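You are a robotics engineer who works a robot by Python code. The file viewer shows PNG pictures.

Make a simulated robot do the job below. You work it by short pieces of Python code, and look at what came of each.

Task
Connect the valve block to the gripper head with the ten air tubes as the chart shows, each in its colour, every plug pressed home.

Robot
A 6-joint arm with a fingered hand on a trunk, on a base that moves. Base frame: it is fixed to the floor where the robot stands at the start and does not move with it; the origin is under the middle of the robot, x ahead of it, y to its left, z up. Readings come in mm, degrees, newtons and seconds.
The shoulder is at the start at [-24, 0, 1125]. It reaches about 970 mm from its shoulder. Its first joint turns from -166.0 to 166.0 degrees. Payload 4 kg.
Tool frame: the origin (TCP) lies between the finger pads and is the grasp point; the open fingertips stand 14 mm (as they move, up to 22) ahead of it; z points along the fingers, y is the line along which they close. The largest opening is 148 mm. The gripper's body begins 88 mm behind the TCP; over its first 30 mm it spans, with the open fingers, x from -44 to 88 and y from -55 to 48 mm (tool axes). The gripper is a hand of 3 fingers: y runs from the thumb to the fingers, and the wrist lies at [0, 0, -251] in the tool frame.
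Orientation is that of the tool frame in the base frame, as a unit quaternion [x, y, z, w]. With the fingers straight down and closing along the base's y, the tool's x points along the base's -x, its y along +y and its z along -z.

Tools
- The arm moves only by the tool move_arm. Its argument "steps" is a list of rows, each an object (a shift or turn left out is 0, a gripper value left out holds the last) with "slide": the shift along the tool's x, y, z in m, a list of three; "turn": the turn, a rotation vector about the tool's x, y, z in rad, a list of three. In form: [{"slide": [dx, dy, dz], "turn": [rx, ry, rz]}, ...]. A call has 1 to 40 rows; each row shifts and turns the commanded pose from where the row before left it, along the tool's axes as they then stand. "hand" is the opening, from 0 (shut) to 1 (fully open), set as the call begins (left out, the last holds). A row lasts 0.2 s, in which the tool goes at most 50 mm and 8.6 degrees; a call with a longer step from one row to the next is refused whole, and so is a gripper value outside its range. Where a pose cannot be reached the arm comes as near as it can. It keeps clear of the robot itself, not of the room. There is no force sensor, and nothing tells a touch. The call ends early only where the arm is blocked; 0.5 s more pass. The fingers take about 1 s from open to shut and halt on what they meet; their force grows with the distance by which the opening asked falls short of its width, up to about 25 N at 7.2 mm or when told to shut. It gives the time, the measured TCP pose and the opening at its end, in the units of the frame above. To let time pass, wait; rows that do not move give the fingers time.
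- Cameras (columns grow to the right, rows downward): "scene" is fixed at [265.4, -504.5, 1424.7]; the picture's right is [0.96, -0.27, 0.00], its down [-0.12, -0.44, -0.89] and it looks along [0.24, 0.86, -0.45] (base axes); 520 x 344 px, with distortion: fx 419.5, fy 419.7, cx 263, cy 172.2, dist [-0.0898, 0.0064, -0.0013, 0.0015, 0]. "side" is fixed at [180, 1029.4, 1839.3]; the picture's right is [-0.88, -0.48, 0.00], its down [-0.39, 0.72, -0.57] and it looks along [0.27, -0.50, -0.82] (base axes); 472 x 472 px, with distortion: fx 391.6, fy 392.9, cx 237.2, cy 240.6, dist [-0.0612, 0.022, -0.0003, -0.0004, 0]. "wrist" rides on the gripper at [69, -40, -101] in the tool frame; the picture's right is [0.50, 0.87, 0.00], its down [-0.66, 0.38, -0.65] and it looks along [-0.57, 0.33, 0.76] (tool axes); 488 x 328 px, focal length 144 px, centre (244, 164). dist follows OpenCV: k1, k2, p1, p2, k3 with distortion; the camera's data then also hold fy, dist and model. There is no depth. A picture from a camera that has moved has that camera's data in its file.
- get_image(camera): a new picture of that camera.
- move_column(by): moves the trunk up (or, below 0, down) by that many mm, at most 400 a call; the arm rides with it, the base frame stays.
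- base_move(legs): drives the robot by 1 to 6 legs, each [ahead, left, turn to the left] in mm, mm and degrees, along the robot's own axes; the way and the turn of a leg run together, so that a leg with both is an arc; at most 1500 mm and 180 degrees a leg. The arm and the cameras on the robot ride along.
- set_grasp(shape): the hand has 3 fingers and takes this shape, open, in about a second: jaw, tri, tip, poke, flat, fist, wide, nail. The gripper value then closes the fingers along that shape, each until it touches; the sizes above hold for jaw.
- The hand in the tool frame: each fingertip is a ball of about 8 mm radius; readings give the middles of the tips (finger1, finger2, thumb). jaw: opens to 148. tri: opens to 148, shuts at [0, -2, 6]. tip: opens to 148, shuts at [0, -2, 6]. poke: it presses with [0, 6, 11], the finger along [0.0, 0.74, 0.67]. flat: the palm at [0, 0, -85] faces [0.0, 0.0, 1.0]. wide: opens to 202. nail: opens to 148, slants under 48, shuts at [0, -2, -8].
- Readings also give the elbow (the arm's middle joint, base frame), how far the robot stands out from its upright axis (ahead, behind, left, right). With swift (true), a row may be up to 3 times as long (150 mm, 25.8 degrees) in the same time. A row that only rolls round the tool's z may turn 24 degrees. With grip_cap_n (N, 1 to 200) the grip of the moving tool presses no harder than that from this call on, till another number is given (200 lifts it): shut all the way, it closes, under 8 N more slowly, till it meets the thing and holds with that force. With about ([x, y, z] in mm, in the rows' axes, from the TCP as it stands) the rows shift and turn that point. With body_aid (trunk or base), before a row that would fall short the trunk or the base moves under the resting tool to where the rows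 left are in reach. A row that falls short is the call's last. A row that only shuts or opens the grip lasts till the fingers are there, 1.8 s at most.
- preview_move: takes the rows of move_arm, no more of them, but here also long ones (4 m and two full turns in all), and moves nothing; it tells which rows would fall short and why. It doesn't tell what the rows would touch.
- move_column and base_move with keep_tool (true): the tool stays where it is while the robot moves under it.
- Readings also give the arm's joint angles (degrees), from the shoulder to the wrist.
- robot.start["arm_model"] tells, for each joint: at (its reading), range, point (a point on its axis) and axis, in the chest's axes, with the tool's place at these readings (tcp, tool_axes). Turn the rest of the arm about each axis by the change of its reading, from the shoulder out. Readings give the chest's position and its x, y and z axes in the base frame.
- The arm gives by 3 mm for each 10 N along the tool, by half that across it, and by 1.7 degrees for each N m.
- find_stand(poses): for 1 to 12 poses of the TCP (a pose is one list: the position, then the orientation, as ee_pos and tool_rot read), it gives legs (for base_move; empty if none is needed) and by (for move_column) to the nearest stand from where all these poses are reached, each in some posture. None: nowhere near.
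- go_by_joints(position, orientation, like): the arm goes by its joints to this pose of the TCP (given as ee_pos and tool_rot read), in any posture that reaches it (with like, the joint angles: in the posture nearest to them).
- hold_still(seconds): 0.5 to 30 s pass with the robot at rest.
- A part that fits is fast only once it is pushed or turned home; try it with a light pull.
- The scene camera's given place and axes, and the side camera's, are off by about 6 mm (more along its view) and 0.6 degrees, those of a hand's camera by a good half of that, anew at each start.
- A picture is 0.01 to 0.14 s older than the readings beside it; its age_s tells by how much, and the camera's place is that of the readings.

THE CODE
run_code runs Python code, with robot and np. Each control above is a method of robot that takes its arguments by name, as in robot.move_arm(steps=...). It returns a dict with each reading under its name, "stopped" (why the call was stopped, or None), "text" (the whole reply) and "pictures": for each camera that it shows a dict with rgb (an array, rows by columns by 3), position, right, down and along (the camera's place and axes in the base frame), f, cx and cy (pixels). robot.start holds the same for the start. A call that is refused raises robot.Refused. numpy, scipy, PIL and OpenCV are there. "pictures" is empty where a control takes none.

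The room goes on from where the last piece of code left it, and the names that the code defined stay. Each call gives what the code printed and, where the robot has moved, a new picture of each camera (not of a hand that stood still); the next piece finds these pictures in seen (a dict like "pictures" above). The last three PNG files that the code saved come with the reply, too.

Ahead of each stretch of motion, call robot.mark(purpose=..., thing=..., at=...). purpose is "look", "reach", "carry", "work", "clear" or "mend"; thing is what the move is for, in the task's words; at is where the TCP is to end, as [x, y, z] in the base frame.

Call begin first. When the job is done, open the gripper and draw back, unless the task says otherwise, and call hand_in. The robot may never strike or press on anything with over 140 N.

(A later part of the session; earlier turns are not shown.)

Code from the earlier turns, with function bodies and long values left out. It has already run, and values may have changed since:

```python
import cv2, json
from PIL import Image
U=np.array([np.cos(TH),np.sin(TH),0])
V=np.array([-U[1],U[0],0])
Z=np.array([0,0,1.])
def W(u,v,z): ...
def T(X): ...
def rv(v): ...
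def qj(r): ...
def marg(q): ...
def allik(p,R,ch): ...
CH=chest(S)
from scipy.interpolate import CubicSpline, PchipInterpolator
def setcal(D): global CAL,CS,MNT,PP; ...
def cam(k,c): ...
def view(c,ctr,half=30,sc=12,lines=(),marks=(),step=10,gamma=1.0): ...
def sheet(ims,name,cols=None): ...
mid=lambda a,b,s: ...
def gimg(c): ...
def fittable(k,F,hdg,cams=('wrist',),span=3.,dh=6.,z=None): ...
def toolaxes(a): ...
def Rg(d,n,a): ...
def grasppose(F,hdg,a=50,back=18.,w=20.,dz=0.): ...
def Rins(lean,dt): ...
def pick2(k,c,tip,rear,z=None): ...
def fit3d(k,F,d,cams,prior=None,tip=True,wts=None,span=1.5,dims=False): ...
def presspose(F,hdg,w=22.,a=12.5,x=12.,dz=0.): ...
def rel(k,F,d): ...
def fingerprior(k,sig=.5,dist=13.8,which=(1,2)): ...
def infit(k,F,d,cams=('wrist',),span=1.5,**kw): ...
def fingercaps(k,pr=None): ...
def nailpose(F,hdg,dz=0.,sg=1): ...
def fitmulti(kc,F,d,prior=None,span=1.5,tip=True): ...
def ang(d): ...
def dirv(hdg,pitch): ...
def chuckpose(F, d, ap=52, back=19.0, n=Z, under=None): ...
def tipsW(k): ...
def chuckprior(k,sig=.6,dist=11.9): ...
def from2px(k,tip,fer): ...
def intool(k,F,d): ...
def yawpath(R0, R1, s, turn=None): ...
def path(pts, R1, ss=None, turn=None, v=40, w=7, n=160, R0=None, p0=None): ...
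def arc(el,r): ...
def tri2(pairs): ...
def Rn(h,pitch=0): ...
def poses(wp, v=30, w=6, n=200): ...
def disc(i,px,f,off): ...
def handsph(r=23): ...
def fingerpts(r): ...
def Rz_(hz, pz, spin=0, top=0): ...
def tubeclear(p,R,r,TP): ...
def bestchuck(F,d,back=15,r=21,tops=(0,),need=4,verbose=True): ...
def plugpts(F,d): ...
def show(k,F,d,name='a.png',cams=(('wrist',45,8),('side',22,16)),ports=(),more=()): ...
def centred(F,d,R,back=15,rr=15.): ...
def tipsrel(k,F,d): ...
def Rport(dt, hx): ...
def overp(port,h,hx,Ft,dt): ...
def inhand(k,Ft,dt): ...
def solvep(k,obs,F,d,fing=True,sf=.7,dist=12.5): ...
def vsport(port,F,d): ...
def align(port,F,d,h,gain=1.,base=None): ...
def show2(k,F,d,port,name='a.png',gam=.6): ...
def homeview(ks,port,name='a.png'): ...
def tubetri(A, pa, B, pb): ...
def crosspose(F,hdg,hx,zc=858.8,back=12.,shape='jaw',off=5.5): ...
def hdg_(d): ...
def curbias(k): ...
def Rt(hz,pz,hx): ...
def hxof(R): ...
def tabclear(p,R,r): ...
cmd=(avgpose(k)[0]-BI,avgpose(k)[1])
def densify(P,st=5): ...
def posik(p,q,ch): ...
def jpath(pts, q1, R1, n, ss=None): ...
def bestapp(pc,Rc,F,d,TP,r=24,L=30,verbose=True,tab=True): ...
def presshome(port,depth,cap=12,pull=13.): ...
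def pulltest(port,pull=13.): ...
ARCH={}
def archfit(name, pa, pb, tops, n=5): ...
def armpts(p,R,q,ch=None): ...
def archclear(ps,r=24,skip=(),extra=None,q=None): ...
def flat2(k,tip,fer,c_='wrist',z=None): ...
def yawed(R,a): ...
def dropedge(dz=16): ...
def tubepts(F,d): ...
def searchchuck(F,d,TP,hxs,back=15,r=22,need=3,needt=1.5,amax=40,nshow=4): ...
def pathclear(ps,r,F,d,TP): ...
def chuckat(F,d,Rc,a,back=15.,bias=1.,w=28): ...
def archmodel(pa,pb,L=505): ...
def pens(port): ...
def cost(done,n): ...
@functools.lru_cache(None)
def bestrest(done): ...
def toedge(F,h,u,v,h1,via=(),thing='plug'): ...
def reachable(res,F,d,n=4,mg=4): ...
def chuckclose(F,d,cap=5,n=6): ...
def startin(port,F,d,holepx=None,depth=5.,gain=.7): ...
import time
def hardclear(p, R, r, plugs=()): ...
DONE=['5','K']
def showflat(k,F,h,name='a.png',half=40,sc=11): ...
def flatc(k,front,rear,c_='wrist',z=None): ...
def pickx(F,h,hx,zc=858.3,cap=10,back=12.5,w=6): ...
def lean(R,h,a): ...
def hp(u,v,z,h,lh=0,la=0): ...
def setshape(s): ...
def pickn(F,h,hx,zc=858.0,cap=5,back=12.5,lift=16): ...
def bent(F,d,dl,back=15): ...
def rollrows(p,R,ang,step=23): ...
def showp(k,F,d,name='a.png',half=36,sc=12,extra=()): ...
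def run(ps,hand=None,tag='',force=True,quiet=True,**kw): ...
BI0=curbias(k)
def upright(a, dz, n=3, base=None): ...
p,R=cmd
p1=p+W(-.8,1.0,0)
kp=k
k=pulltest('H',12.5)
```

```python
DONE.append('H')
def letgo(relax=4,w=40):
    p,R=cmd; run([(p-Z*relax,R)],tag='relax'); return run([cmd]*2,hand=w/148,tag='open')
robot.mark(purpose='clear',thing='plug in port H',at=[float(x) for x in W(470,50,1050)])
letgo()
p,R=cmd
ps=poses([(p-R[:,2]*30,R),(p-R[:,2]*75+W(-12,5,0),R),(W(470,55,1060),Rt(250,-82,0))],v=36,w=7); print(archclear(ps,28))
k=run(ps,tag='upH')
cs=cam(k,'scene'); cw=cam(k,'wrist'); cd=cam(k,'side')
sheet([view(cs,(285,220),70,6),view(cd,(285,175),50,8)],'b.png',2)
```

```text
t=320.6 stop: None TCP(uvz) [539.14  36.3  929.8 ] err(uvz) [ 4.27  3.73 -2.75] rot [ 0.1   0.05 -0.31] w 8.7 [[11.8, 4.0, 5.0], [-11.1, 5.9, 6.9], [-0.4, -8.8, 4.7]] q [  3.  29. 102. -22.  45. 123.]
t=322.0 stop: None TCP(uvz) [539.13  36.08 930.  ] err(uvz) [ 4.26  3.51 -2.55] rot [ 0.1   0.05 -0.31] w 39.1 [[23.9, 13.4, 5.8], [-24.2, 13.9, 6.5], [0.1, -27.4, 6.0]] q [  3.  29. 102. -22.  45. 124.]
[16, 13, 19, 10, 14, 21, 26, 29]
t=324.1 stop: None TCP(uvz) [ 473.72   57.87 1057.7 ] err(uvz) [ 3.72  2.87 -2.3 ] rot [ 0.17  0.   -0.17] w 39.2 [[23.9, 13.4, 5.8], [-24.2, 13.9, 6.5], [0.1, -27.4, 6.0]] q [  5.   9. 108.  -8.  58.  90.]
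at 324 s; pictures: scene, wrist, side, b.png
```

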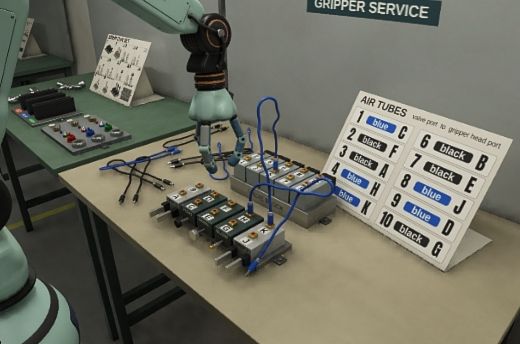

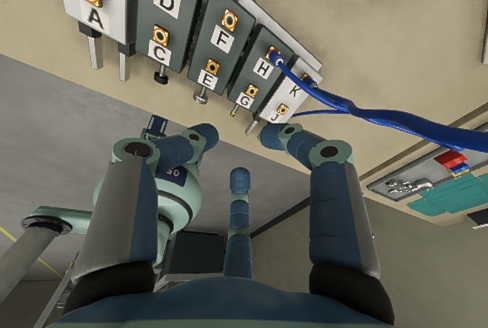

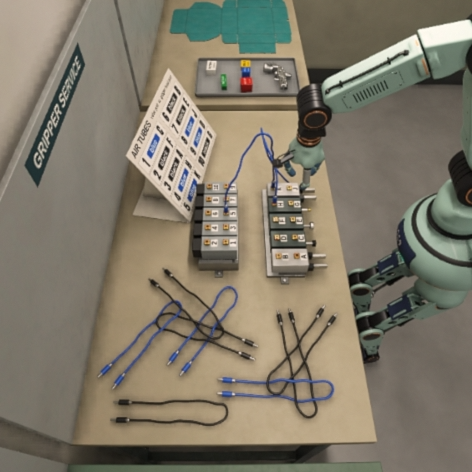

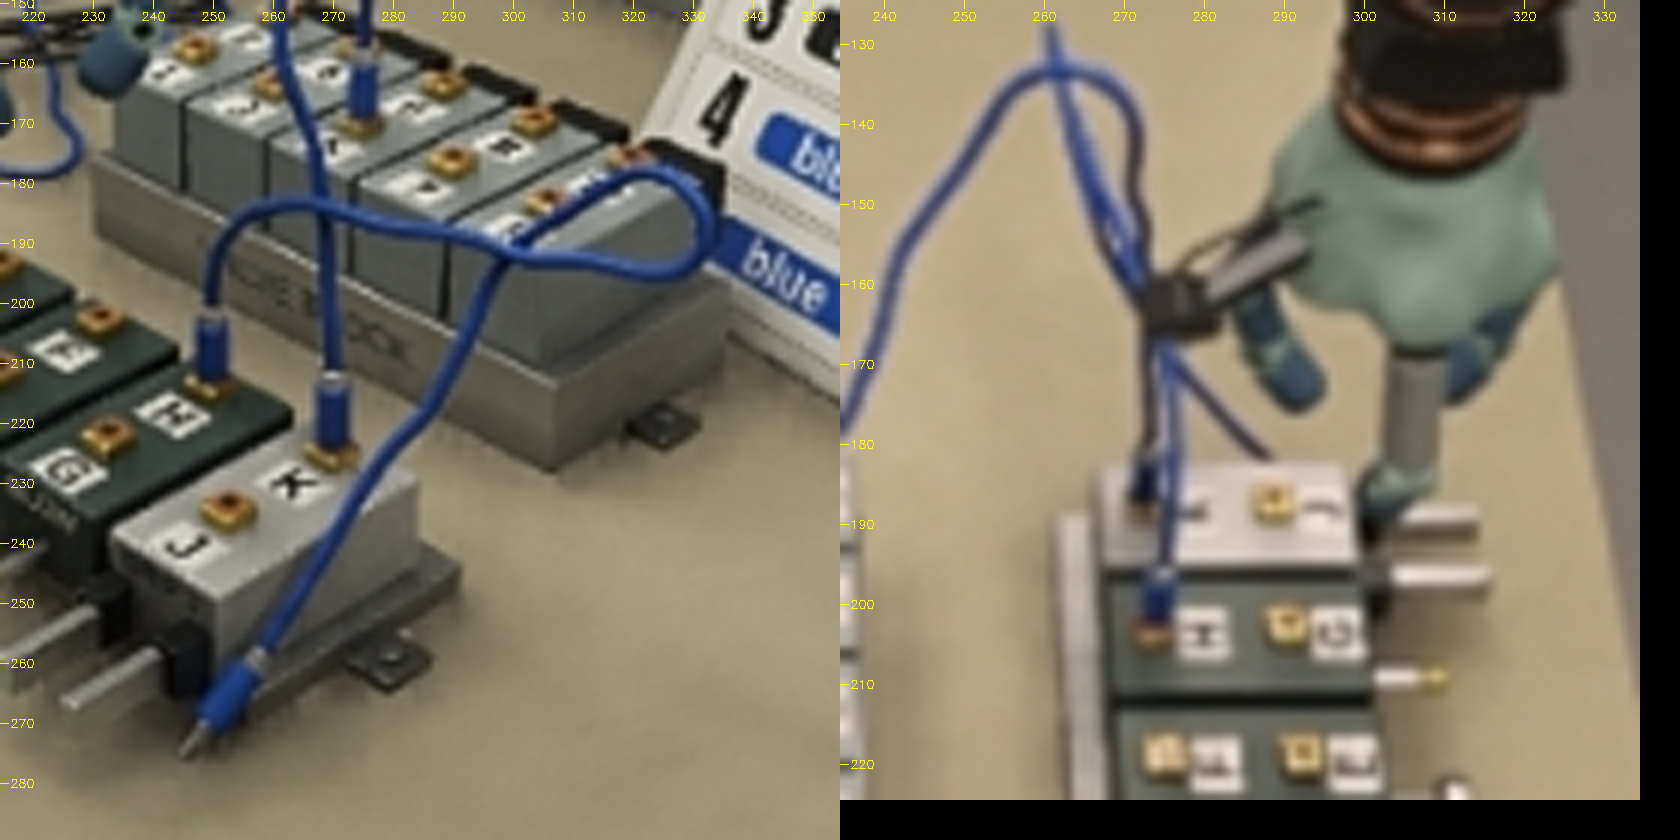

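```python
kH=k
legA=tubetri(cs,[(273,233),(280,224),(286,218),(292,205),(297,194),(303,189),(312,182),(321,178),(329,181),(333,188)],cd,[(295,188),(289,182),(282,176),(276,169.5),(272,162),(268,152),(264,142),(261,128),(260,124)])
legB=tubetri(cs,[(324,195),(312,193),(300,192),(285,188),(268,183),(257,185),(251,192)],cd,[(275,195),(276,180),(275,168),(271,156),(266,147),(262,133),(260.5,126)])
tipA=cs.onz(np.array([245.3,275.]),853.); print('tip on table',T(tipA).round(1))
for px,L in (((249.5,269.5),14),((255.8,261.5),38.3),((258,258.7),45.3)):
    r=cs.ray(np.array(px)); b=r@(cs.p-tipA); c_=np.sum((cs.p-tipA)**2)-L*L; D=b*b-c_
    print(px,[T(cs.p+r*(-b+s*np.sqrt(max(D,0)))).round() for s in (-1,1)],round(D))
sheet([view(cw,(300,110),60,7,gamma=.7),view(cs,(255,262),20,21,gamma=.7,step=5)],'a.png',2)
```

```text
(273, 233) [507. -72. 923.] 0.2
(280, 224) [522. -77. 941.] 0.2
(286, 218) [532. -84. 954.] 0.1
(292, 205) [544. -88. 982.] 0.2
(297, 194) [ 554.  -92. 1005.] 0.1
(303, 189) [ 561. -101. 1017.] 0.2
(312, 182) [ 570. -116. 1035.] 0.1
(321, 178) [ 574. -134. 1049.] 0.0
(329, 181) [ 576. -152. 1049.] 0.0
(333, 188) [ 574. -164. 1039.] 0.2
(324, 195) [ 568. -148. 1019.] 0.2
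(312, 193) [ 563. -122. 1015.] 0.1
(300, 192) [ 556.  -98. 1011.] 0.1
(285, 188) [ 547.  -66. 1011.] 0.2
(268, 183) [ 539.  -25. 1010.] 0.1
(257, 185) [536.   6. 995.] 0.1
(251, 192) [537.  26. 969.] 0.0
tip on table [431.8 -65.9 853. ]
(249.5, 269.5) [array([443., -67., 862.]), array([443., -66., 861.])] 0
(255.8, 261.5) [array([451., -78., 884.]), array([468., -59., 864.])] 264
(258, 258.7) [array([456., -79., 889.]), array([474., -60., 868.])] 293
at 324 s; pictures: a.png
```

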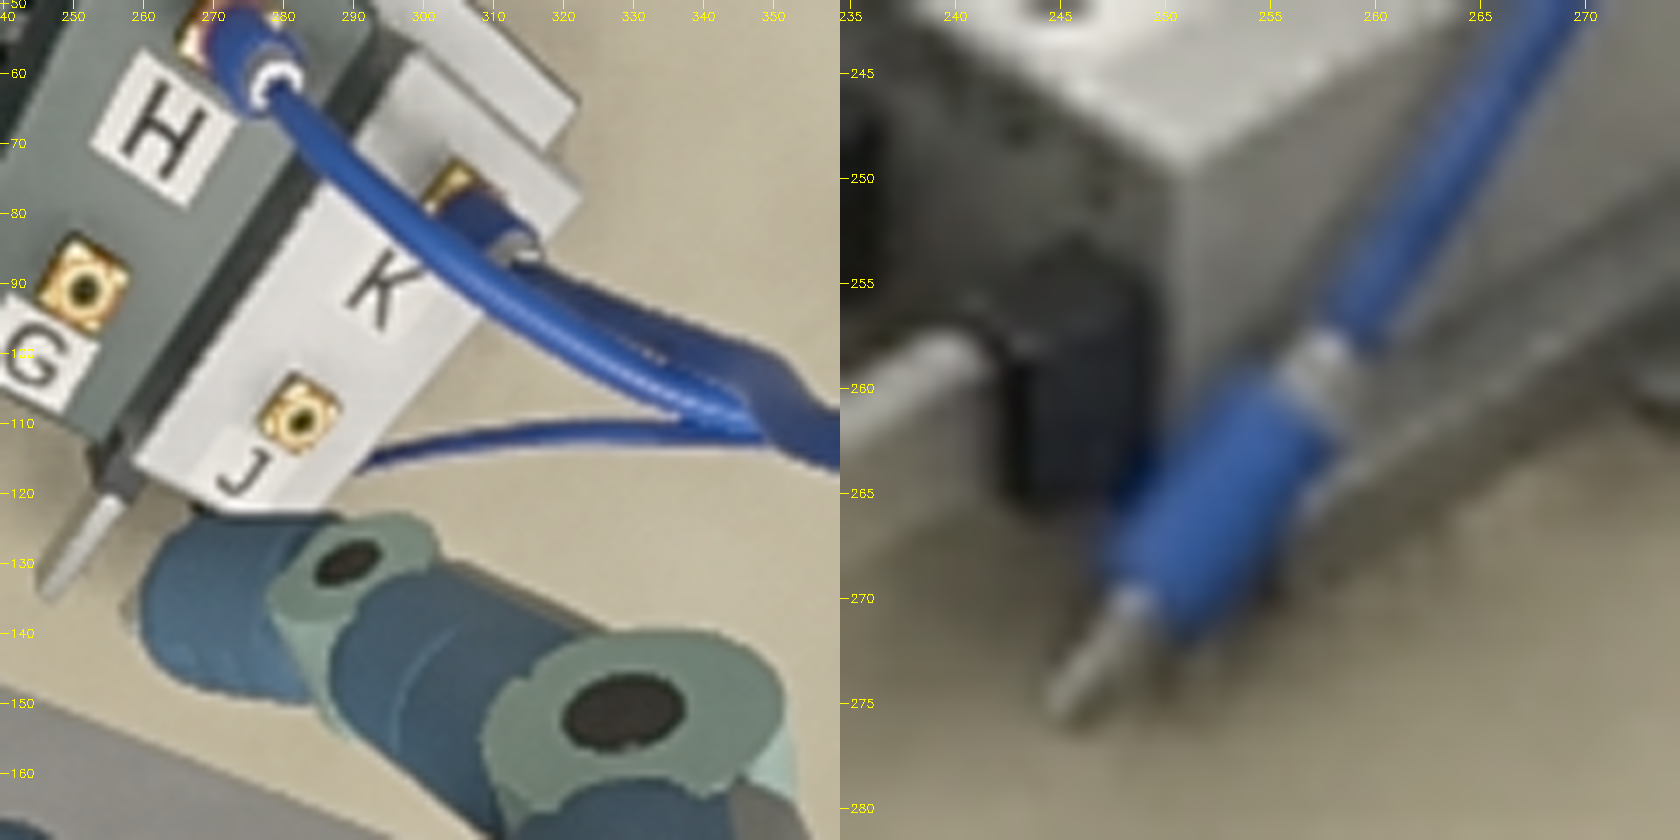

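```python
from scipy.spatial.transform import Rotation as Rot
def skew(v):
    S=np.zeros(v.shape[:-1]+(3,3)); S[...,0,1]=-v[...,2];S[...,0,2]=v[...,1];S[...,1,0]=v[...,2];S[...,1,2]=-v[...,0];S[...,2,0]=-v[...,1];S[...,2,1]=v[...,0]; return S
RB=[((448,-60,800),(551,256,906)),((458,-70,800),(573,258,862)),((650,-43,800),(773,237,941)),((405,-50,800),(450,245,888)),((335,-500,818),(1040,690,850.3))]
class Rod:
    # table frame; body 0 = first plug (tip->ferrule), bodies 1..N tube, body N+1 = second plug (ferrule->tip); local z = tangent, kink bends toward local x
    def __init__(s,N=26,EI=900.,GJ=.8,w=2e-4,mp=.06,Lk=75.,turn=180.,mu=.6):
        s.N=N; l=505/N; s.L=np.r_[45.3,[l]*N,45.3]; s.k=np.array([EI,EI,EI*GJ])/l; s.kj=np.ones(N+1); s.kj[[0,-1]]=2
        u=(np.arange(N+1)-N/2)*l; f=np.clip((Lk/2+l/2-abs(u))/l,0,1); s.k0=np.zeros((N+1,3)); s.k0[:,1]=f/f.sum()*np.radians(turn)
        s.W=np.r_[mp*.4,mp*.6+w*l/2,[w*l]*(N-1),mp*.6+w*l/2,mp*.4]; s.rad=np.r_[3,4.5,[3]*(N-1),4.5,3]; s.mu=mu; s.ends={}; s.obs=None; s.hand=None
    def setrest(s,x0,R0):
        s.x0=np.array(x0,float); R=[R0]
        for k_ in s.k0: R.append(R[-1]@rv(k_))
        s.R=np.array(R); return s
    def setcurve(s,P,n0):
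        P=np.array(P,float); t=np.r_[0,np.cumsum(np.linalg.norm(np.diff(P,axis=0),axis=1))]; S=np.r_[0,np.cumsum(s.L)]; X=PchipInterpolator(t,P)(S/S[-1]*t[-1]); tg=np.diff(X,axis=0); tg/=np.linalg.norm(tg,axis=1)[:,None]
        n=n0-(n0@tg[0])*tg[0]; n/=np.linalg.norm(n); R=[np.stack([n,np.cross(tg[0],n),tg[0]],1)]
        for a,b in zip(tg[:-1],tg[1:]):
            c=np.cross(a,b); m=np.linalg.norm(c); R.append(rv(c/max(m,1e-9)*np.arctan2(m,a@b))@R[-1])
        s.R=np.array(R); s.x0=X[0]; return t[-1]
    def X(s): return s.x0+np.vstack([np.zeros(3),np.cumsum(s.R[:,:,2]*s.L[:,None],0)])
    def copy(s):
        import copy; return copy.deepcopy(s)
    def relax(s,it=25,lam=6.,fric=True,extra=None):
        n=s.N+2; D=3+3*n; Xp=s.X(); I=np.arange(n+1); LT=(I[:,None]>np.arange(n)[None]); s.Nf=getattr(s,'Nf',np.zeros(n+1))
        for _ in range(it):
            X=s.X(); e=np.diff(X,axis=0); J=np.concatenate([np.broadcast_to(np.eye(3),(n+1,3,3)),(-skew(e)[None]*LT[:,:,None,None]).transpose(0,2,1,3).reshape(n+1,3,3*n)],2)
            G=np.zeros((n+1,3)); G[:,2]=s.W; K=np.zeros((n+1,3,3)); K+=np.eye(3)*2e-5; Nf=np.zeros(n+1)
            for lo,hi in RB:
                q=np.clip(X,lo,hi); dv=X-q; ds=np.linalg.norm(dv,axis=1); ins=ds<1e-9; nv=dv/np.maximum(ds,1e-9)[:,None]
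                if ins.any():
                    dd=np.concatenate([X-lo,hi-X],1); j=dd.argmin(1); nv[ins]=np.vstack([-np.eye(3),np.eye(3)])[j[ins]]; ds[ins]=-dd.min(1)[ins]
                pen=s.rad-ds; m=pen>-1.5; sp=np.where(pen>0,pen+.75,(pen+1.5)**2/3)*m; f=.05*sp; G-=f[:,None]*nv; K+=(.05*np.clip((pen+4)/4,0,1))[:,None,None]*nv[:,:,None]*nv[:,None]; Nf+=f
            for O,kk in ((s.obs,.004),(s.hand,.02)):
                if O is None: continue
                for Y,w0 in ((X,0),((X[:-1]+X[1:])/2,1)):
                    dv=Y[:,None]-O[None,:,:3]; ds=np.linalg.norm(dv,axis=2); pe=3+O[:,3]-ds; j=pe.argmax(1); ii=np.arange(len(Y)); pen=np.maximum(pe[ii,j],0); nv=dv[ii,j]/ds[ii,j][:,None]
                    if O is s.hand: pen[:2]=0; pen[-2:]=0
                    g=-(kk*pen)[:,None]*nv; kq=(kk*(pen>0))[:,None,None]*nv[:,:,None]*nv[:,None]
                    if w0: G[:-1]+=g/2; G[1:]+=g/2; K[:-1]+=kq/2; K[1:]+=kq/2
                    else: G+=g; K+=kq
            s.Nf=.5*s.Nf+.5*Nf
            if fric:
                dx=(X-Xp)*[1,1,0]; c=s.mu*s.Nf/np.maximum(np.linalg.norm(dx,axis=1),.3); G+=c[:,None]*dx; K+=c[:,None,None]*np.diag([1,1,0])
            if extra is not None: extra(X,G,K)
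            g=np.einsum('nij,ni->j',J,G); H=J.reshape(-1,D).T@np.einsum('nij,njk->nik',K,J).reshape(-1,D)
            # self contact
            a=np.linspace(0,1,4)[:-1]; Y=(X[:-1,None]+e[:,None]*a[None,:,None]).reshape(-1,3); id_=np.arange(len(Y)); ds=np.linalg.norm(Y[:,None]-Y[None],axis=2)
            for i,j in np.argwhere((ds<8)&(id_[None]-id_[:,None]>8)):
                nv=(Y[i]-Y[j])/ds[i,j]; Jy=lambda i:J[i//3]*(1-a[i%3])+J[i//3+1]*a[i%3]; r=nv@(Jy(i)-Jy(j)); g-=.03*(8-ds[i,j])*r; H+=.03*np.outer(r,r)
            ph=Rot.from_matrix(s.R[:-1].transpose(0,2,1)@s.R[1:]).as_rotvec(); S=skew(ph); A=(np.eye(3)+S/2+S@S/12)@s.R[1:].transpose(0,2,1); kk=s.kj[:,None]*s.k
            M=np.einsum('nij,ni->nj',A,kk*(ph-s.k0)); HH=np.einsum('nij,ni,nik->njk',A,kk,A); gr=np.zeros((n,3)); gr[1:]+=M; gr[:-1]-=M; g[3:]+=gr.ravel()
            for i in range(n-1):
                b=3+3*i; H[b:b+3,b:b+3]+=HH[i]; H[b+3:b+6,b+3:b+6]+=HH[i]; H[b:b+3,b+3:b+6]-=HH[i]; H[b+3:b+6,b:b+3]-=HH[i]
            s.M={}
            for en,(C,Re,kr) in s.ends.items():
                b=0 if en==0 else n-1; f=28/45.3 if en==0 else 1-28/45.3; Jc=J[b]*(1-f)+J[b+1]*f; r=X[b]*(1-f)+X[b+1]*f-C; g+=.5*Jc.T@r; H+=.5*Jc.T@Jc
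                rr=Rot.from_matrix(s.R[b]@Re.T).as_rotvec(); g[3+3*b:6+3*b]+=kr*rr; H[3+3*b:6+3*b,3+3*b:6+3*b]+=kr*np.eye(3); s.M[en]=(kr*rr,.5*r)
            H[3:,3:]+=lam*np.eye(3*n); dq=-np.linalg.solve(H,g); mx=max(np.abs(J@dq).max()/8,np.abs(dq[3:]).max()/.15,1); dq/=mx
            s.x0=s.x0+dq[:3]; s.R=Rot.from_rotvec(dq[3:].reshape(n,3)).as_matrix()@s.R
        s.step=np.abs(J@dq).max(); return s
    def grip(s,en,kr=5000.):
        X=s.X(); b=0 if en==0 else s.N+1; f=28/45.3 if en==0 else 1-28/45.3; s.ends[en]=(X[b]*(1-f)+X[b+1]*f,s.R[b].copy(),kr); return s
def TW(X): X=np.asarray(X); return X[...,:1]*U+X[...,1:2]*V+X[...,2:]*Z
def portR(h,en=0):
    n=np.array([np.cos(np.radians(h)),np.sin(np.radians(h)),0]); z=Z*1. if en==0 else -Z*1.; return np.stack([n,np.cross(z,n),z],1)
tH=T(PP['H']); obsA=T(np.vstack([legB[::-1],legA[::-1]]))
curve=np.vstack([tH-[0,0,14],tH+[0,0,31],obsA,[466,-69,882],[432,-66,853]])
out=[]
t0=time.time()
for EI,mp,h0 in ((900,.06,90),(900,.06,160),(1800,.06,160),(500,.06,160),(900,.12,160)):
    r=Rod(EI=EI,mp=mp); print(round(r.setcurve(curve,np.array([0,1.,0]))),end=' '); r.ends[0]=(tH+[0,0,14],portR(h0),5000.); r.obs=np.c_[T(ARCH['5K']),np.full(len(ARCH['5K']),4.)]
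    r.relax(150); X=r.X(); Xd=PchipInterpolator(np.arange(len(X)),X)(np.arange(0,len(X)-1,.2)); er=np.linalg.norm(obsA[:,None]-Xd[None],axis=2).min(1)
    print(EI,mp,h0,'err',er.mean().round(1),'kink',X[14].round(),'tip',X[-1].round(),'M',r.M[0][0].round(1),'step %.2f'%r.step); out.append(X)
print(time.time()-t0)
sheet([view(cs,(285,220),70,5,[cs.proj(TW(X))]) for X in out],'a.png',3)
```

```text
589 900 0.06 90 err 32.9 kink [ 548. -130. 1100.] tip [454. -64. 854.] M [12.3 -1.7 -1.5] step 0.08
589 900 0.06 160 err 14.6 kink [ 593. -140. 1071.] tip [455. -64. 854.] M [13.3  1.7 -3.7] step 0.00
589 1800 0.06 160 err 122.2 kink [ 419.   69. 1134.] tip [553.   2. 888.] M [-0.9 -5.9  0.1] step 0.97
589 500 0.06 160 err 72.5 kink [ 677. -115.  949.] tip [431. -67. 853.] M [ 9.   6.9 -1.9] step 0.04
589 900 0.12 160 err 21.5 kink [ 610. -143. 1052.] tip [449. -64. 853.] M [13.8  3.2 -3.6] step 0.03
4.649723291397095
at 324 s; pictures: none, as the robot has not moved
```

```python
def fitH(EI,mp,h0,GJ=.8,turn=180.,Lk=75.,it=120):
    r=Rod(EI=EI,mp=mp,GJ=GJ,turn=turn,Lk=Lk,mu=2.); r.setcurve(curve,np.array([0,1.,0])); r.ends[0]=(tH+[0,0,14],portR(h0),5000.); r.obs=np.c_[T(ARCH['5K']),np.full(len(ARCH['5K']),4.)]
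    def pin(X,G,K): G[-1]+=.02*(X[-1]-[432,-66,853])*[1,1,0]; K[-1]+=.02*np.diag([1,1,0])
    r.relax(it,extra=pin); X=r.X(); Xd=PchipInterpolator(np.arange(len(X)),X)(np.arange(0,len(X)-1,.2)); return np.linalg.norm(obsA[:,None]-Xd[None],axis=2).min(1).mean(),r
out=[]
for EI in (700,900,1150):
    for mp in (.04,.08):
        for h0 in (140,180,220):
            e,r=fitH(EI,mp,h0); out.append((e,EI,mp,h0,r))
out.sort(key=lambda x:x[0])
for o in out[:8]: print(round(o[0],1),o[1:4],o[4].M[0][0].round(1),o[4].X()[14].round())
sheet([view(cs,(285,220),70,4,[cs.proj(TW(o[4].X()))]) for o in out[:3]],'a.png',3)
```

```text
6.9 (900, 0.08, 180) [14.1  1.3 -4.8] [ 584. -153. 1052.]
11.8 (900, 0.04, 180) [13.   0.3 -4.7] [ 581. -143. 1073.]
18.6 (900, 0.08, 140) [13.5 -1.3 -3.4] [ 558. -145. 1075.]
18.7 (900, 0.04, 220) [12.9  0.6 -6. ] [ 596. -140. 1072.]
20.2 (700, 0.04, 140) [11.6  2.4 -2.5] [ 612. -149. 1033.]
25.3 (900, 0.04, 140) [13.1 -2.  -3.5] [ 549. -141. 1085.]
29.7 (700, 0.08, 140) [11.9  3.4 -2.4] [ 624. -148. 1019.]
31.6 (700, 0.04, 180) [11.6  3.4 -3.5] [ 624. -149. 1017.]
at 324 s; pictures: a.png
```

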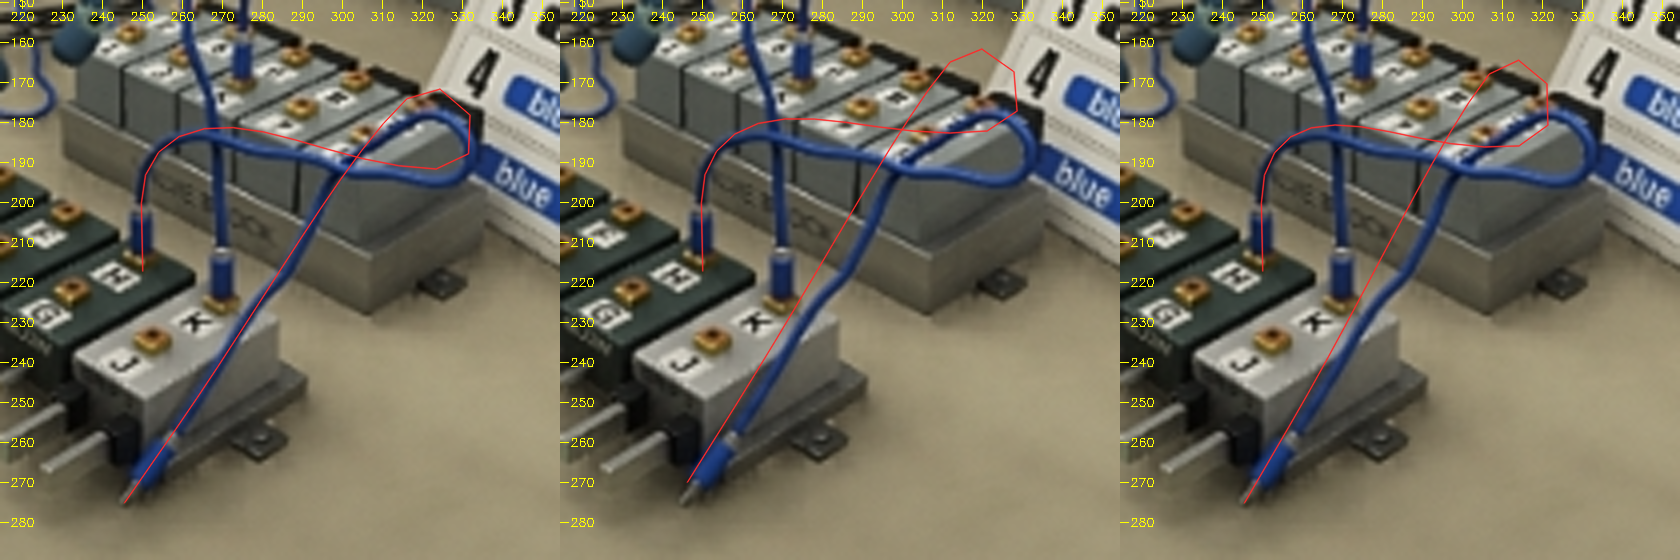

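```python
RH=out[0][4]; RH.mu=.6
class KR:
    # grip stiffness: soft in tilt, stiff in spin
    def __init__(s,z,kt=30.,ks=200.): s.K=kt*np.eye(3)+(ks-kt)*np.outer(z,z)
    def __mul__(s,a): return s.K@a
def plot3(Xs,name='a.png',hands=(),ur=(200,850),vr=(-420,420),extra=()):
    sc=.9; im=np.full((int((ur[1]-ur[0])*sc)+int(480*sc),int((vr[1]-vr[0])*sc)+int((ur[1]-ur[0])*sc),3),245,np.uint8); H0=int((ur[1]-ur[0])*sc); W0=int((vr[1]-vr[0])*sc)
    pr=[lambda X:np.c_[(vr[1]-X[:,1])*sc,(ur[1]-X[:,0])*sc],lambda X:np.c_[(vr[1]-X[:,1])*sc,H0+(1300-X[:,2])*sc],lambda X:np.c_[W0+(X[:,0]-ur[0])*sc,H0+(1300-X[:,2])*sc]]
    cols=[(220,0,0),(230,130,0),(0,150,0),(0,160,200),(150,0,200),(0,0,0)]
    for f in pr:
        for lo,hi in RB: a=f(np.array([np.maximum(lo,[0,-420,840]),np.minimum(hi,[850,700,2000])],float)).astype(int); cv2.rectangle(im,tuple(a[0].tolist()),tuple(a[1].tolist()),(150,150,150),1)
        for v in ARCH.values(): cv2.polylines(im,[f(T(v)).astype(np.int32)],False,(130,130,255),1,cv2.LINE_AA)
        for i,X in enumerate(Xs): a=f(X).astype(np.int32); cv2.polylines(im,[a],False,cols[i%6],2,cv2.LINE_AA); cv2.circle(im,tuple(a[-1].tolist()),4,cols[i%6],-1)
        for i,(p,R) in enumerate(hands): a=f(T(np.array([p,p-250*R[:,2]]))).astype(np.int32); cv2.polylines(im,[a],False,cols[i%6],1,cv2.LINE_AA)
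    if name: Image.fromarray(im).save(name)
    return im
def pushsim(r,node,pts,step=12,ax=(1,1,0)):
    r=r.copy(); q=r.X()[node].copy(); ax=np.array(ax,float)
    for P in pts:
        P=np.array(P,float); n=int(np.ceil(np.linalg.norm((P-q)*ax)/step))
        for t in np.linspace(0,1,n+1)[1:]:
            tg=q+(P-q)*t
            def pin(X,G,K): G[node]+=.05*(X[node]-tg)*ax; K[node]+=.05*np.diag(ax)
            r.relax(8,extra=pin)
        q=P
    Xh=r.X()
    for _ in range(12): r.relax(8)
    X=r.X(); dd=r.R[-1][:,2]; print('tip',X[-1].round(),'hdg %.0f pitch %.0f'%(np.degrees(np.arctan2(dd[1],dd[0])),np.degrees(np.arcsin(dd[2]))),'kink',X[14].round(),'step %.2f'%r.step); return r
print(RH.X()[-8:].round())
t0=time.time()
Sa=pushsim(RH,24,[(510,-140,0)]); Sb=pushsim(RH,24,[(560,-110,0),(640,-200,0)]); Sc=pushsim(RH,24,[(480,-230,0)]); Sd=pushsim(RH,24,[(560,-110,0),(620,-200,0),(560,-300,0)])
print(time.time()-t0)
plot3([RH.X(),Sa.X(),Sb.X(),Sc.X(),Sd.X()]);
```

```text
[[542. -83. 969.]
 [532. -79. 953.]
 [520. -76. 938.]
 [507. -74. 923.]
 [494. -72. 909.]
 [480. -70. 896.]
 [466. -69. 883.]
 [432. -67. 853.]]
tip [518. -74. 853.] hdg -162 pitch -58 kink [ 648.  -98. 1091.] step 0.36
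tip [ 611. -152.  853.] hdg -87 pitch -57 kink [ 610. -104. 1108.] step 0.34
tip [ 498. -182.  853.] hdg -104 pitch -56 kink [ 450. -107. 1091.] step 0.31
tip [ 593. -217.  853.] hdg -61 pitch -44 kink [ 437. -124. 1031.] step 0.60
5.327646970748901
at 324 s; pictures: a.png
```

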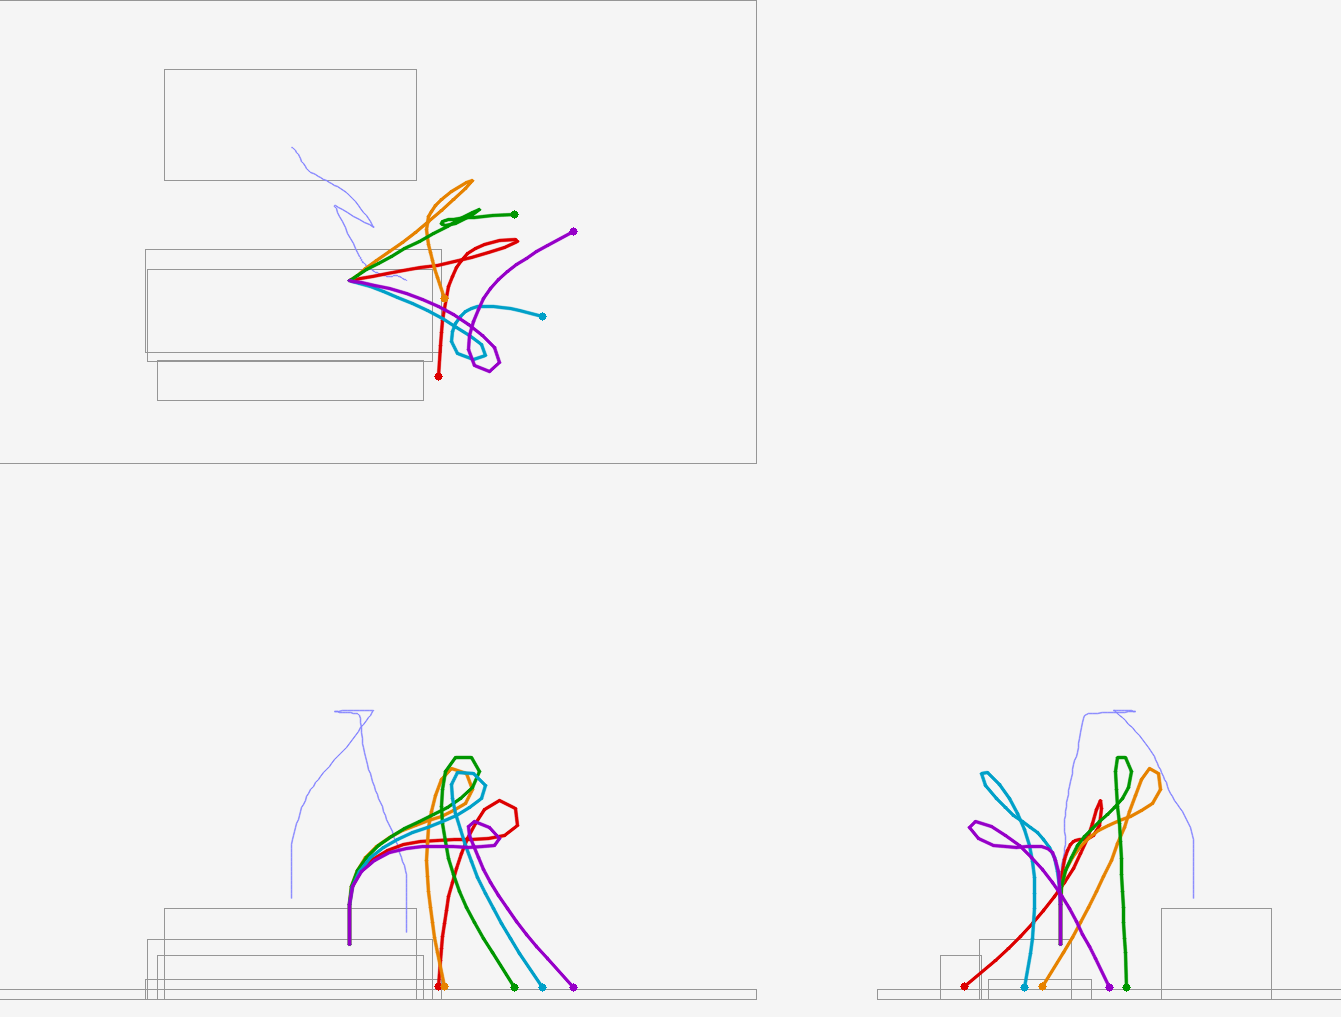

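```python
MT=np.stack([U,V,Z])   # base -> table frame
import re
def _relax_patch():
    pass
class KRm(np.ndarray): pass
def setgrip(r,en,p,R,Rg,kt=30.,ks=200.):
    Rh=MT@R; z=Rh[:,2]; r.ends[en]=(T(p+6*R[:,2]),Rh@Rg,KR(z,kt,ks))
KR.__mul__=lambda s,a: s.K@a
def gripframe(r,en,R):
    # plug frame in the hand with its tilt taken out
    Rh=MT@R; Rp=r.R[-1 if en else 0]; dd=Rp[:,2]*(1 if en else -1); c=np.cross(dd,Rh[:,2]); m=np.linalg.norm(c)
    return Rh.T@rv(c/max(m,1e-9)*np.arctan2(m,dd@Rh[:,2]))@Rp
def handobs(p,R,rr=13):
    H=np.vstack([fingerpts(rr)[2::2],[[0,0,-112,46],[76,-44,-110,22],[0,0,-150,38],[0,0,-200,42],[0,0,-250,55]]]); return np.c_[T(p+H[:,:3]@R.T),H[:,3]]
def carrysim(r,en,ps,Rg=None,it=8,kt=30.,ks=200.,sub=2,hand=True,verbose=True):
    r=r.copy(); Rg=gripframe(r,en,ps[0][1]) if Rg is None else Rg; log=[]; Xs=[]
    for (pa,Ra),(pb,Rb) in zip([ps[0]]+ps[:-1],ps):
        for t in np.arange(1,sub+1)/sub:
            p=pa+(pb-pa)*t; R=mid(Ra,Rb,t); setgrip(r,en,p,R,Rg,kt,ks); r.hand=handobs(p,R) if hand else None; r.relax(it)
        dd=(MT@R).T@r.R[-1 if en else 0][:,2]*(1 if en else -1); log.append((np.degrees(np.arccos(dd[2])),np.degrees(np.arctan2(dd[1],dd[0]))%360,r.M[en][0]@(MT@R)[:,2])); Xs.append(r.X())
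    log=np.array(log)
    if verbose: print('obl',log[:,0].round().astype(int)); print('az ',log[:,1].round().astype(int)); print('spin',log[:,2].round().astype(int))
    return r,Xs,log
def gripat(r,en,R):
    X=r.X(); b=0 if en==0 else r.N+1; f=28/45.3 if en==0 else 1-28/45.3; return TW(X[b]*(1-f)+X[b+1]*f)-6*R[:,2]
R0=Rt(-100,-72,-10+180); p0=gripat(Sc,1,R0)
def wposes(wp,v=40,w=10):
    global cmd
    c0=cmd; cmd=wp[0]
    try: return [wp[0]]+poses(wp[1:],v,w)
    finally: cmd=c0
# window (hx-90) faces the anchor
def hw(u,v,z,win,la=15): return (W(u,v,z),Rt(win,-90+la,win+90))
wp=[(p0,Rt(-100,-72,170)),hw(430,-150,960,50,0),hw(370,-40,1000,15),hw(380,100,1010,-25),hw(480,200,1020,-70),hw(620,210,1020,-115),hw(738,148,990,-150)]
ps=wposes(wp); t0=time.time(); r1,Xs,lg_=carrysim(Sc,1,ps); print(time.time()-t0)
ii=np.linspace(0,len(ps)-1,6).astype(int); plot3([Xs[i] for i in ii],hands=[ps[i] for i in ii]);
```

```text
obl [16 13 15 18 20 22 24 25 25 24 23 23 23 23 22 22 22 21 21 20 20 21 21 20 20 19 19]
az  [239 236 244 248 250 251 253 256 257 259 262 265 267 269 270 272 274 274 275 276 277 277 276 275 274 273 272]
spin [-1 -2 -3 -3 -4 -4 -4 -5 -5 -5 -5 -6 -6 -6 -7 -7 -7 -7 -7 -8 -8 -8 -8 -8 -8 -8 -8]
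2.8806910514831543
at 324 s; pictures: a.png
```

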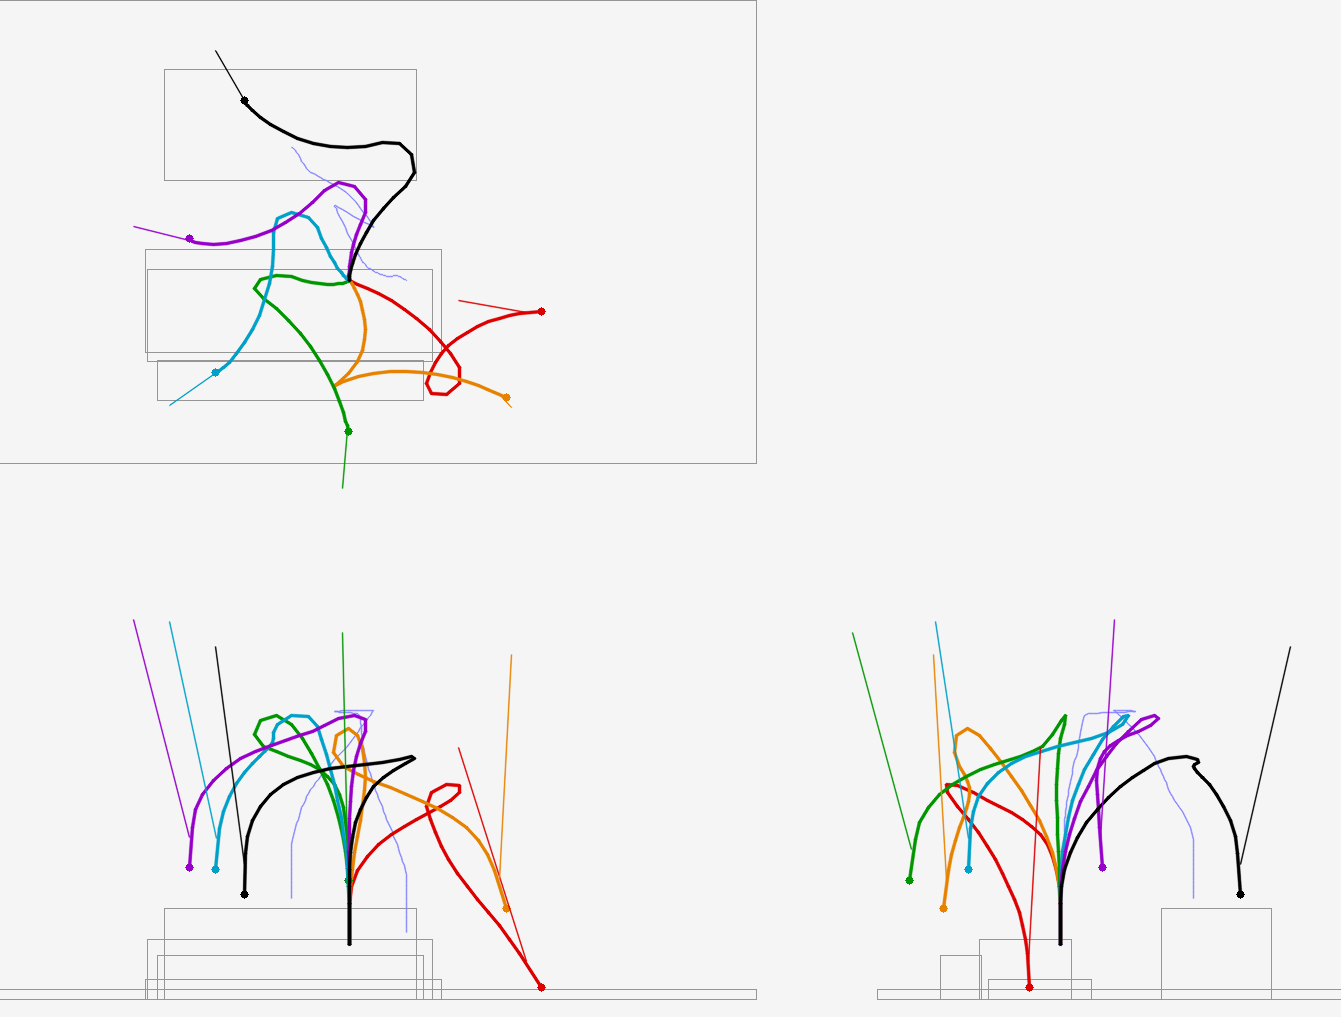

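```python
def tipsim(r,pts,step=15,it=8):
    r=r.copy(); q=r.X()[-1].copy(); outs=[]
    for P in pts:
        P=np.array([P[0],P[1],853.5+(P[2] if len(P)>2 else 0)]); n=int(np.ceil(np.linalg.norm(P-q)/step))
        for t in list(np.linspace(0,1,n+1)[1:])+[1,1,1]:
            tg=q+(P-q)*t+[0,0,3]
            def pin(X,G,K): G[-1]+=.1*(X[-1]-tg); K[-1]+=.1*np.eye(3)
            r.relax(it,extra=pin,fric=False)
        q=P; X=r.X(); f=.1*(tg-X[-1]); dd=r.R[-1][:,2]
        print(P[:2],'hdg %.0f pitch %.0f'%(np.degrees(np.arctan2(dd[1],dd[0])),np.degrees(np.arcsin(dd[2]))),'kink',X[14].round(),'force',f.round(3),'mu %.2f'%(np.hypot(*f[:2])/f[2])); outs.append(r.copy())
    return outs
o1=tipsim(RH,[(432,-75),(425,-110),(420,-140),(425,-170),(440,-200),(460,-230),(480,-270)])
o2=tipsim(RH,[(410,-85),(380,-110),(375,-150),(380,-190)])
plot3([o.X() for o in o1[1:]]);
```

```text
[432. -75.] hdg 180 pitch -41 kink [ 586. -149. 1058.] force [-0.06 -0.01  0.04] mu 1.61
[ 425. -110.] hdg -168 pitch -40 kink [ 576. -149. 1064.] force [-0.06 -0.02  0.04] mu 1.52
[ 420. -140.] hdg -157 pitch -42 kink [ 541. -144. 1080.] force [-0.05 -0.03  0.04] mu 1.46
[ 425. -170.] hdg -144 pitch -43 kink [ 512. -135. 1089.] force [-0.05 -0.04  0.04] mu 1.36
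[ 440. -200.] hdg -129 pitch -43 kink [ 481. -125. 1089.] force [-0.04 -0.04  0.04] mu 1.26
[ 460. -230.] hdg -113 pitch -42 kink [ 447. -115. 1074.] force [-0.03 -0.04  0.04] mu 1.24
[ 480. -270.] hdg -99 pitch -34 kink [ 418. -108. 1030.] force [-0.03 -0.06  0.04] mu 1.76
[410. -85.] hdg -179 pitch -40 kink [ 553. -152. 1063.] force [-0.06 -0.01  0.04] mu 1.49
[ 380. -110.] hdg -170 pitch -40 kink [ 502. -143. 1075.] force [-0.06 -0.02  0.04] mu 1.68
[ 375. -150.] hdg -155 pitch -41 kink [ 464. -121. 1086.] force [-0.06 -0.03  0.04] mu 1.42
[ 380. -190.] hdg -137 pitch -41 kink [ 420.  -92. 1077.] force [-0.05 -0.03  0.04] mu 1.30
at 324 s; pictures: a.png
```

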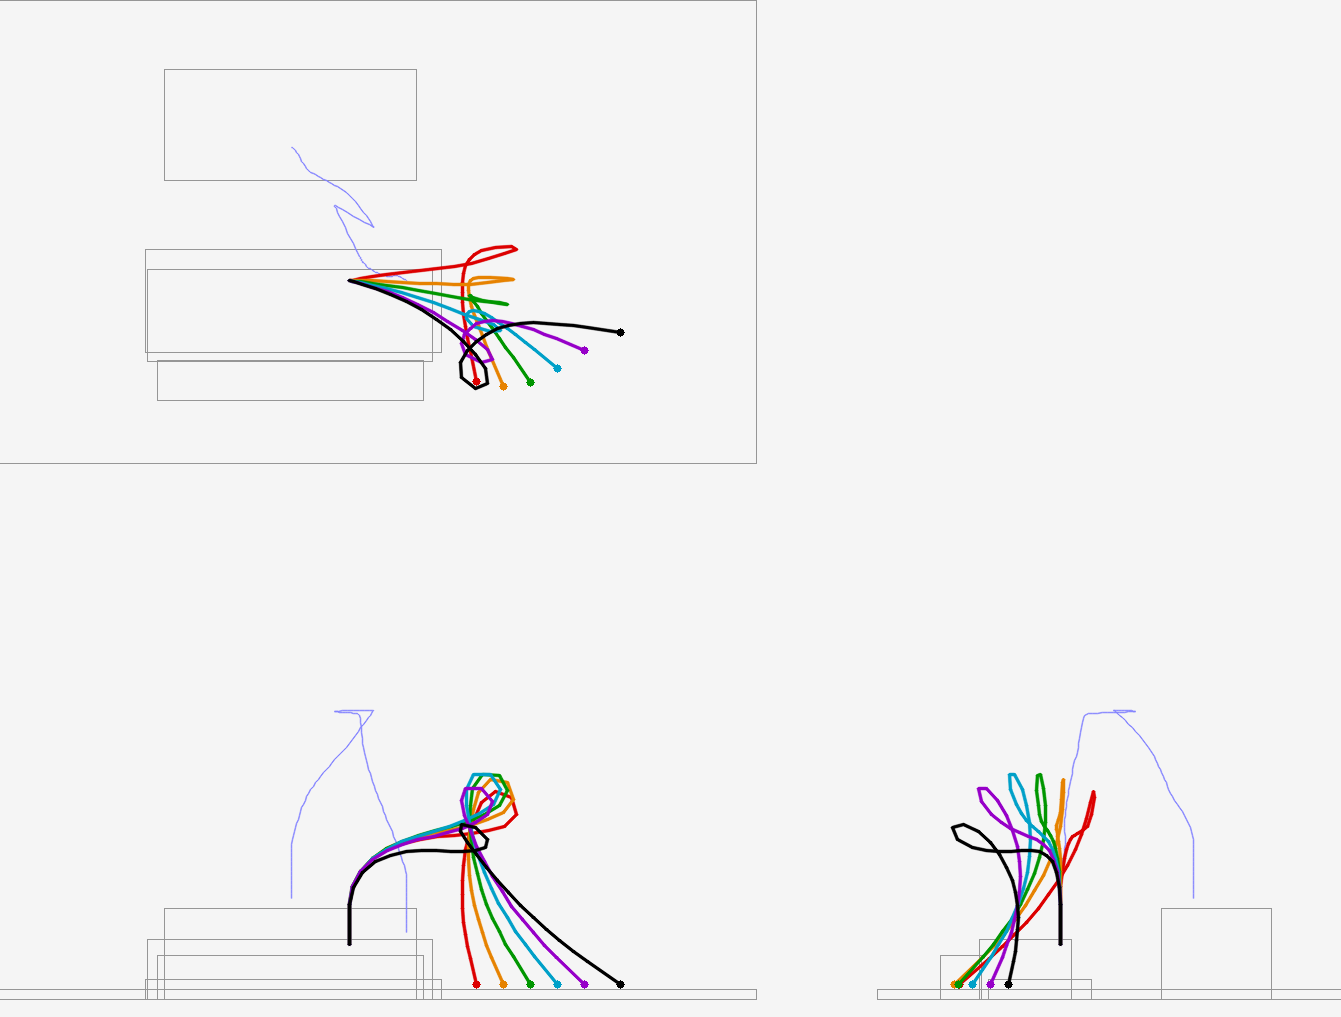

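```python
o3=tipsim(o1[3],[(470,-170),(510,-170),(550,-170),(590,-170),(590,-210),(550,-210),(510,-210),(520,-140),(560,-135)])
def dens(P,n=3.):
    P=np.array(P,float); t=np.r_[0,np.cumsum(np.linalg.norm(np.diff(P,axis=0),axis=1))]; return PchipInterpolator(t,P)(np.arange(0,t[-1],n))
TPH=TW(dens(curve))
def bodyclear(p,R,O):
    H=np.array([[0,0,-112,46],[76,-44,-110,22],[0,0,-150,38],[0,0,-200,42],[0,0,-250,55]]); X=p+H[:,:3]@R.T; return (np.linalg.norm(X[:,None]-O[None],axis=2).min(1)-H[:,3]-3).min()
res=[]
Tt=T(TPH)
for zc in (912,922,934):
    i=len(Tt)//2+np.argmin(abs(Tt[len(Tt)//2:,2]-zc)); C=TPH[i]; dd=TPH[i+2]-TPH[i-2]; dd/=np.linalg.norm(dd)
    for hz in range(90,230,10):
        for pz in range(-30,-90,-6):
            z=dirv(hz,pz); a=np.degrees(np.arccos(z@dd))
            if a>52: continue
            for hx in range(0,360,10):
                R=Rt(hz,pz,hx); p=C-6*R[:,2]; ch=hardclear(p,R,19,DONE)
                if ch<3: continue
                cu=tubeclear(p,R,19,TPH); cb=min(bodyclear(p,R,TPH),bodyclear(p,R,ARCH['5K']),tubeclear(p,R,19,ARCH['5K']))
                if cu<2 or cb<8: continue
                dt_=R.T@dd; az=np.degrees(np.arctan2(dt_[1],dt_[0]))%360
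                if abs(az-270)>30: continue
                qs=[q for q in allik(p,R,CH) if marg(q).min()>5 and abs(q[3])<120]
                if qs: res.append((a*.3+(zc-912)*.2-min(ch,8)-min(cu,6),zc,a,hz,pz,hx,ch,cu,cb,az,qs[0],C,dd))
res.sort(key=lambda x:x[0])
for x in res[:10]: print(np.round(x[1:10]).astype(int),x[10].round(),T(x[11]).round())
```

```text
[ 470. -170.] hdg -132 pitch -50 kink [ 521. -127. 1101.] force [-0.03 -0.03  0.05] mu 1.03
[ 510. -170.] hdg -119 pitch -54 kink [ 535. -123. 1107.] force [-0.02 -0.03  0.05] mu 0.83
[ 550. -170.] hdg -106 pitch -55 kink [ 562. -120. 1109.] force [-0.01 -0.04  0.05] mu 0.80
[ 590. -170.] hdg -91 pitch -55 kink [ 583. -115. 1108.] force [-0.01 -0.04  0.05] mu 0.81
[ 590. -210.] hdg -89 pitch -46 kink [ 572. -128. 1094.] force [-0.01 -0.05  0.04] mu 1.10
[ 550. -210.] hdg -101 pitch -47 kink [ 549. -130. 1095.] force [-0.01 -0.05  0.04] mu 1.08
[ 510. -210.] hdg -110 pitch -47 kink [ 516. -130. 1094.] force [-0.02 -0.04  0.05] mu 1.09
[ 520. -140.] hdg -121 pitch -61 kink [ 538. -116. 1116.] force [-0.02 -0.03  0.05] mu 0.73
[ 560. -135.] hdg -111 pitch -61 kink [ 588. -107. 1116.] force [-0.01 -0.03  0.05] mu 0.70
[922  45  90 -66  80   9   3   9 242] [ 33.  37.  91.  27.  62. -40.] [505. -71. 922.]
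[922  45  90 -66 130  10   3   9 292] [ 33.  37.  91.  27.  62. -90.] [505. -71. 922.]
[922  47  90 -60 140   9   3  10 296] [  35.   40.   88.   31.   68. -103.] [505. -71. 922.]
[922  47  90 -60  90   9   2  10 246] [ 35.  40.  88.  31.  68. -53.] [505. -71. 922.]
[922  50  90 -54  90   9   2  12 241] [ 37.  43.  85.  34.  74. -55.] [505. -71. 922.]
[912  45  90 -72 130   4   3  12 295] [ 32.  34.  96.  24.  55. -87.] [497. -71. 913.]
[912  45  90 -72 120   4   2  12 285] [ 32.  34.  96.  24.  55. -77.] [497. -71. 913.]
[912  47  90 -66 130   5   2  15 290] [ 34.  37.  93.  28.  61. -91.] [497. -71. 913.]
[912  47 100 -54 100   4   3   8 246] [ 36.  45.  81.  29.  77. -61.] [497. -71. 913.]
[912  49 100 -48 100   4   3  10 242] [ 37.  49.  77.  31.  84. -62.] [497. -71. 913.]
at 324 s; pictures: none, as the robot has not moved
```

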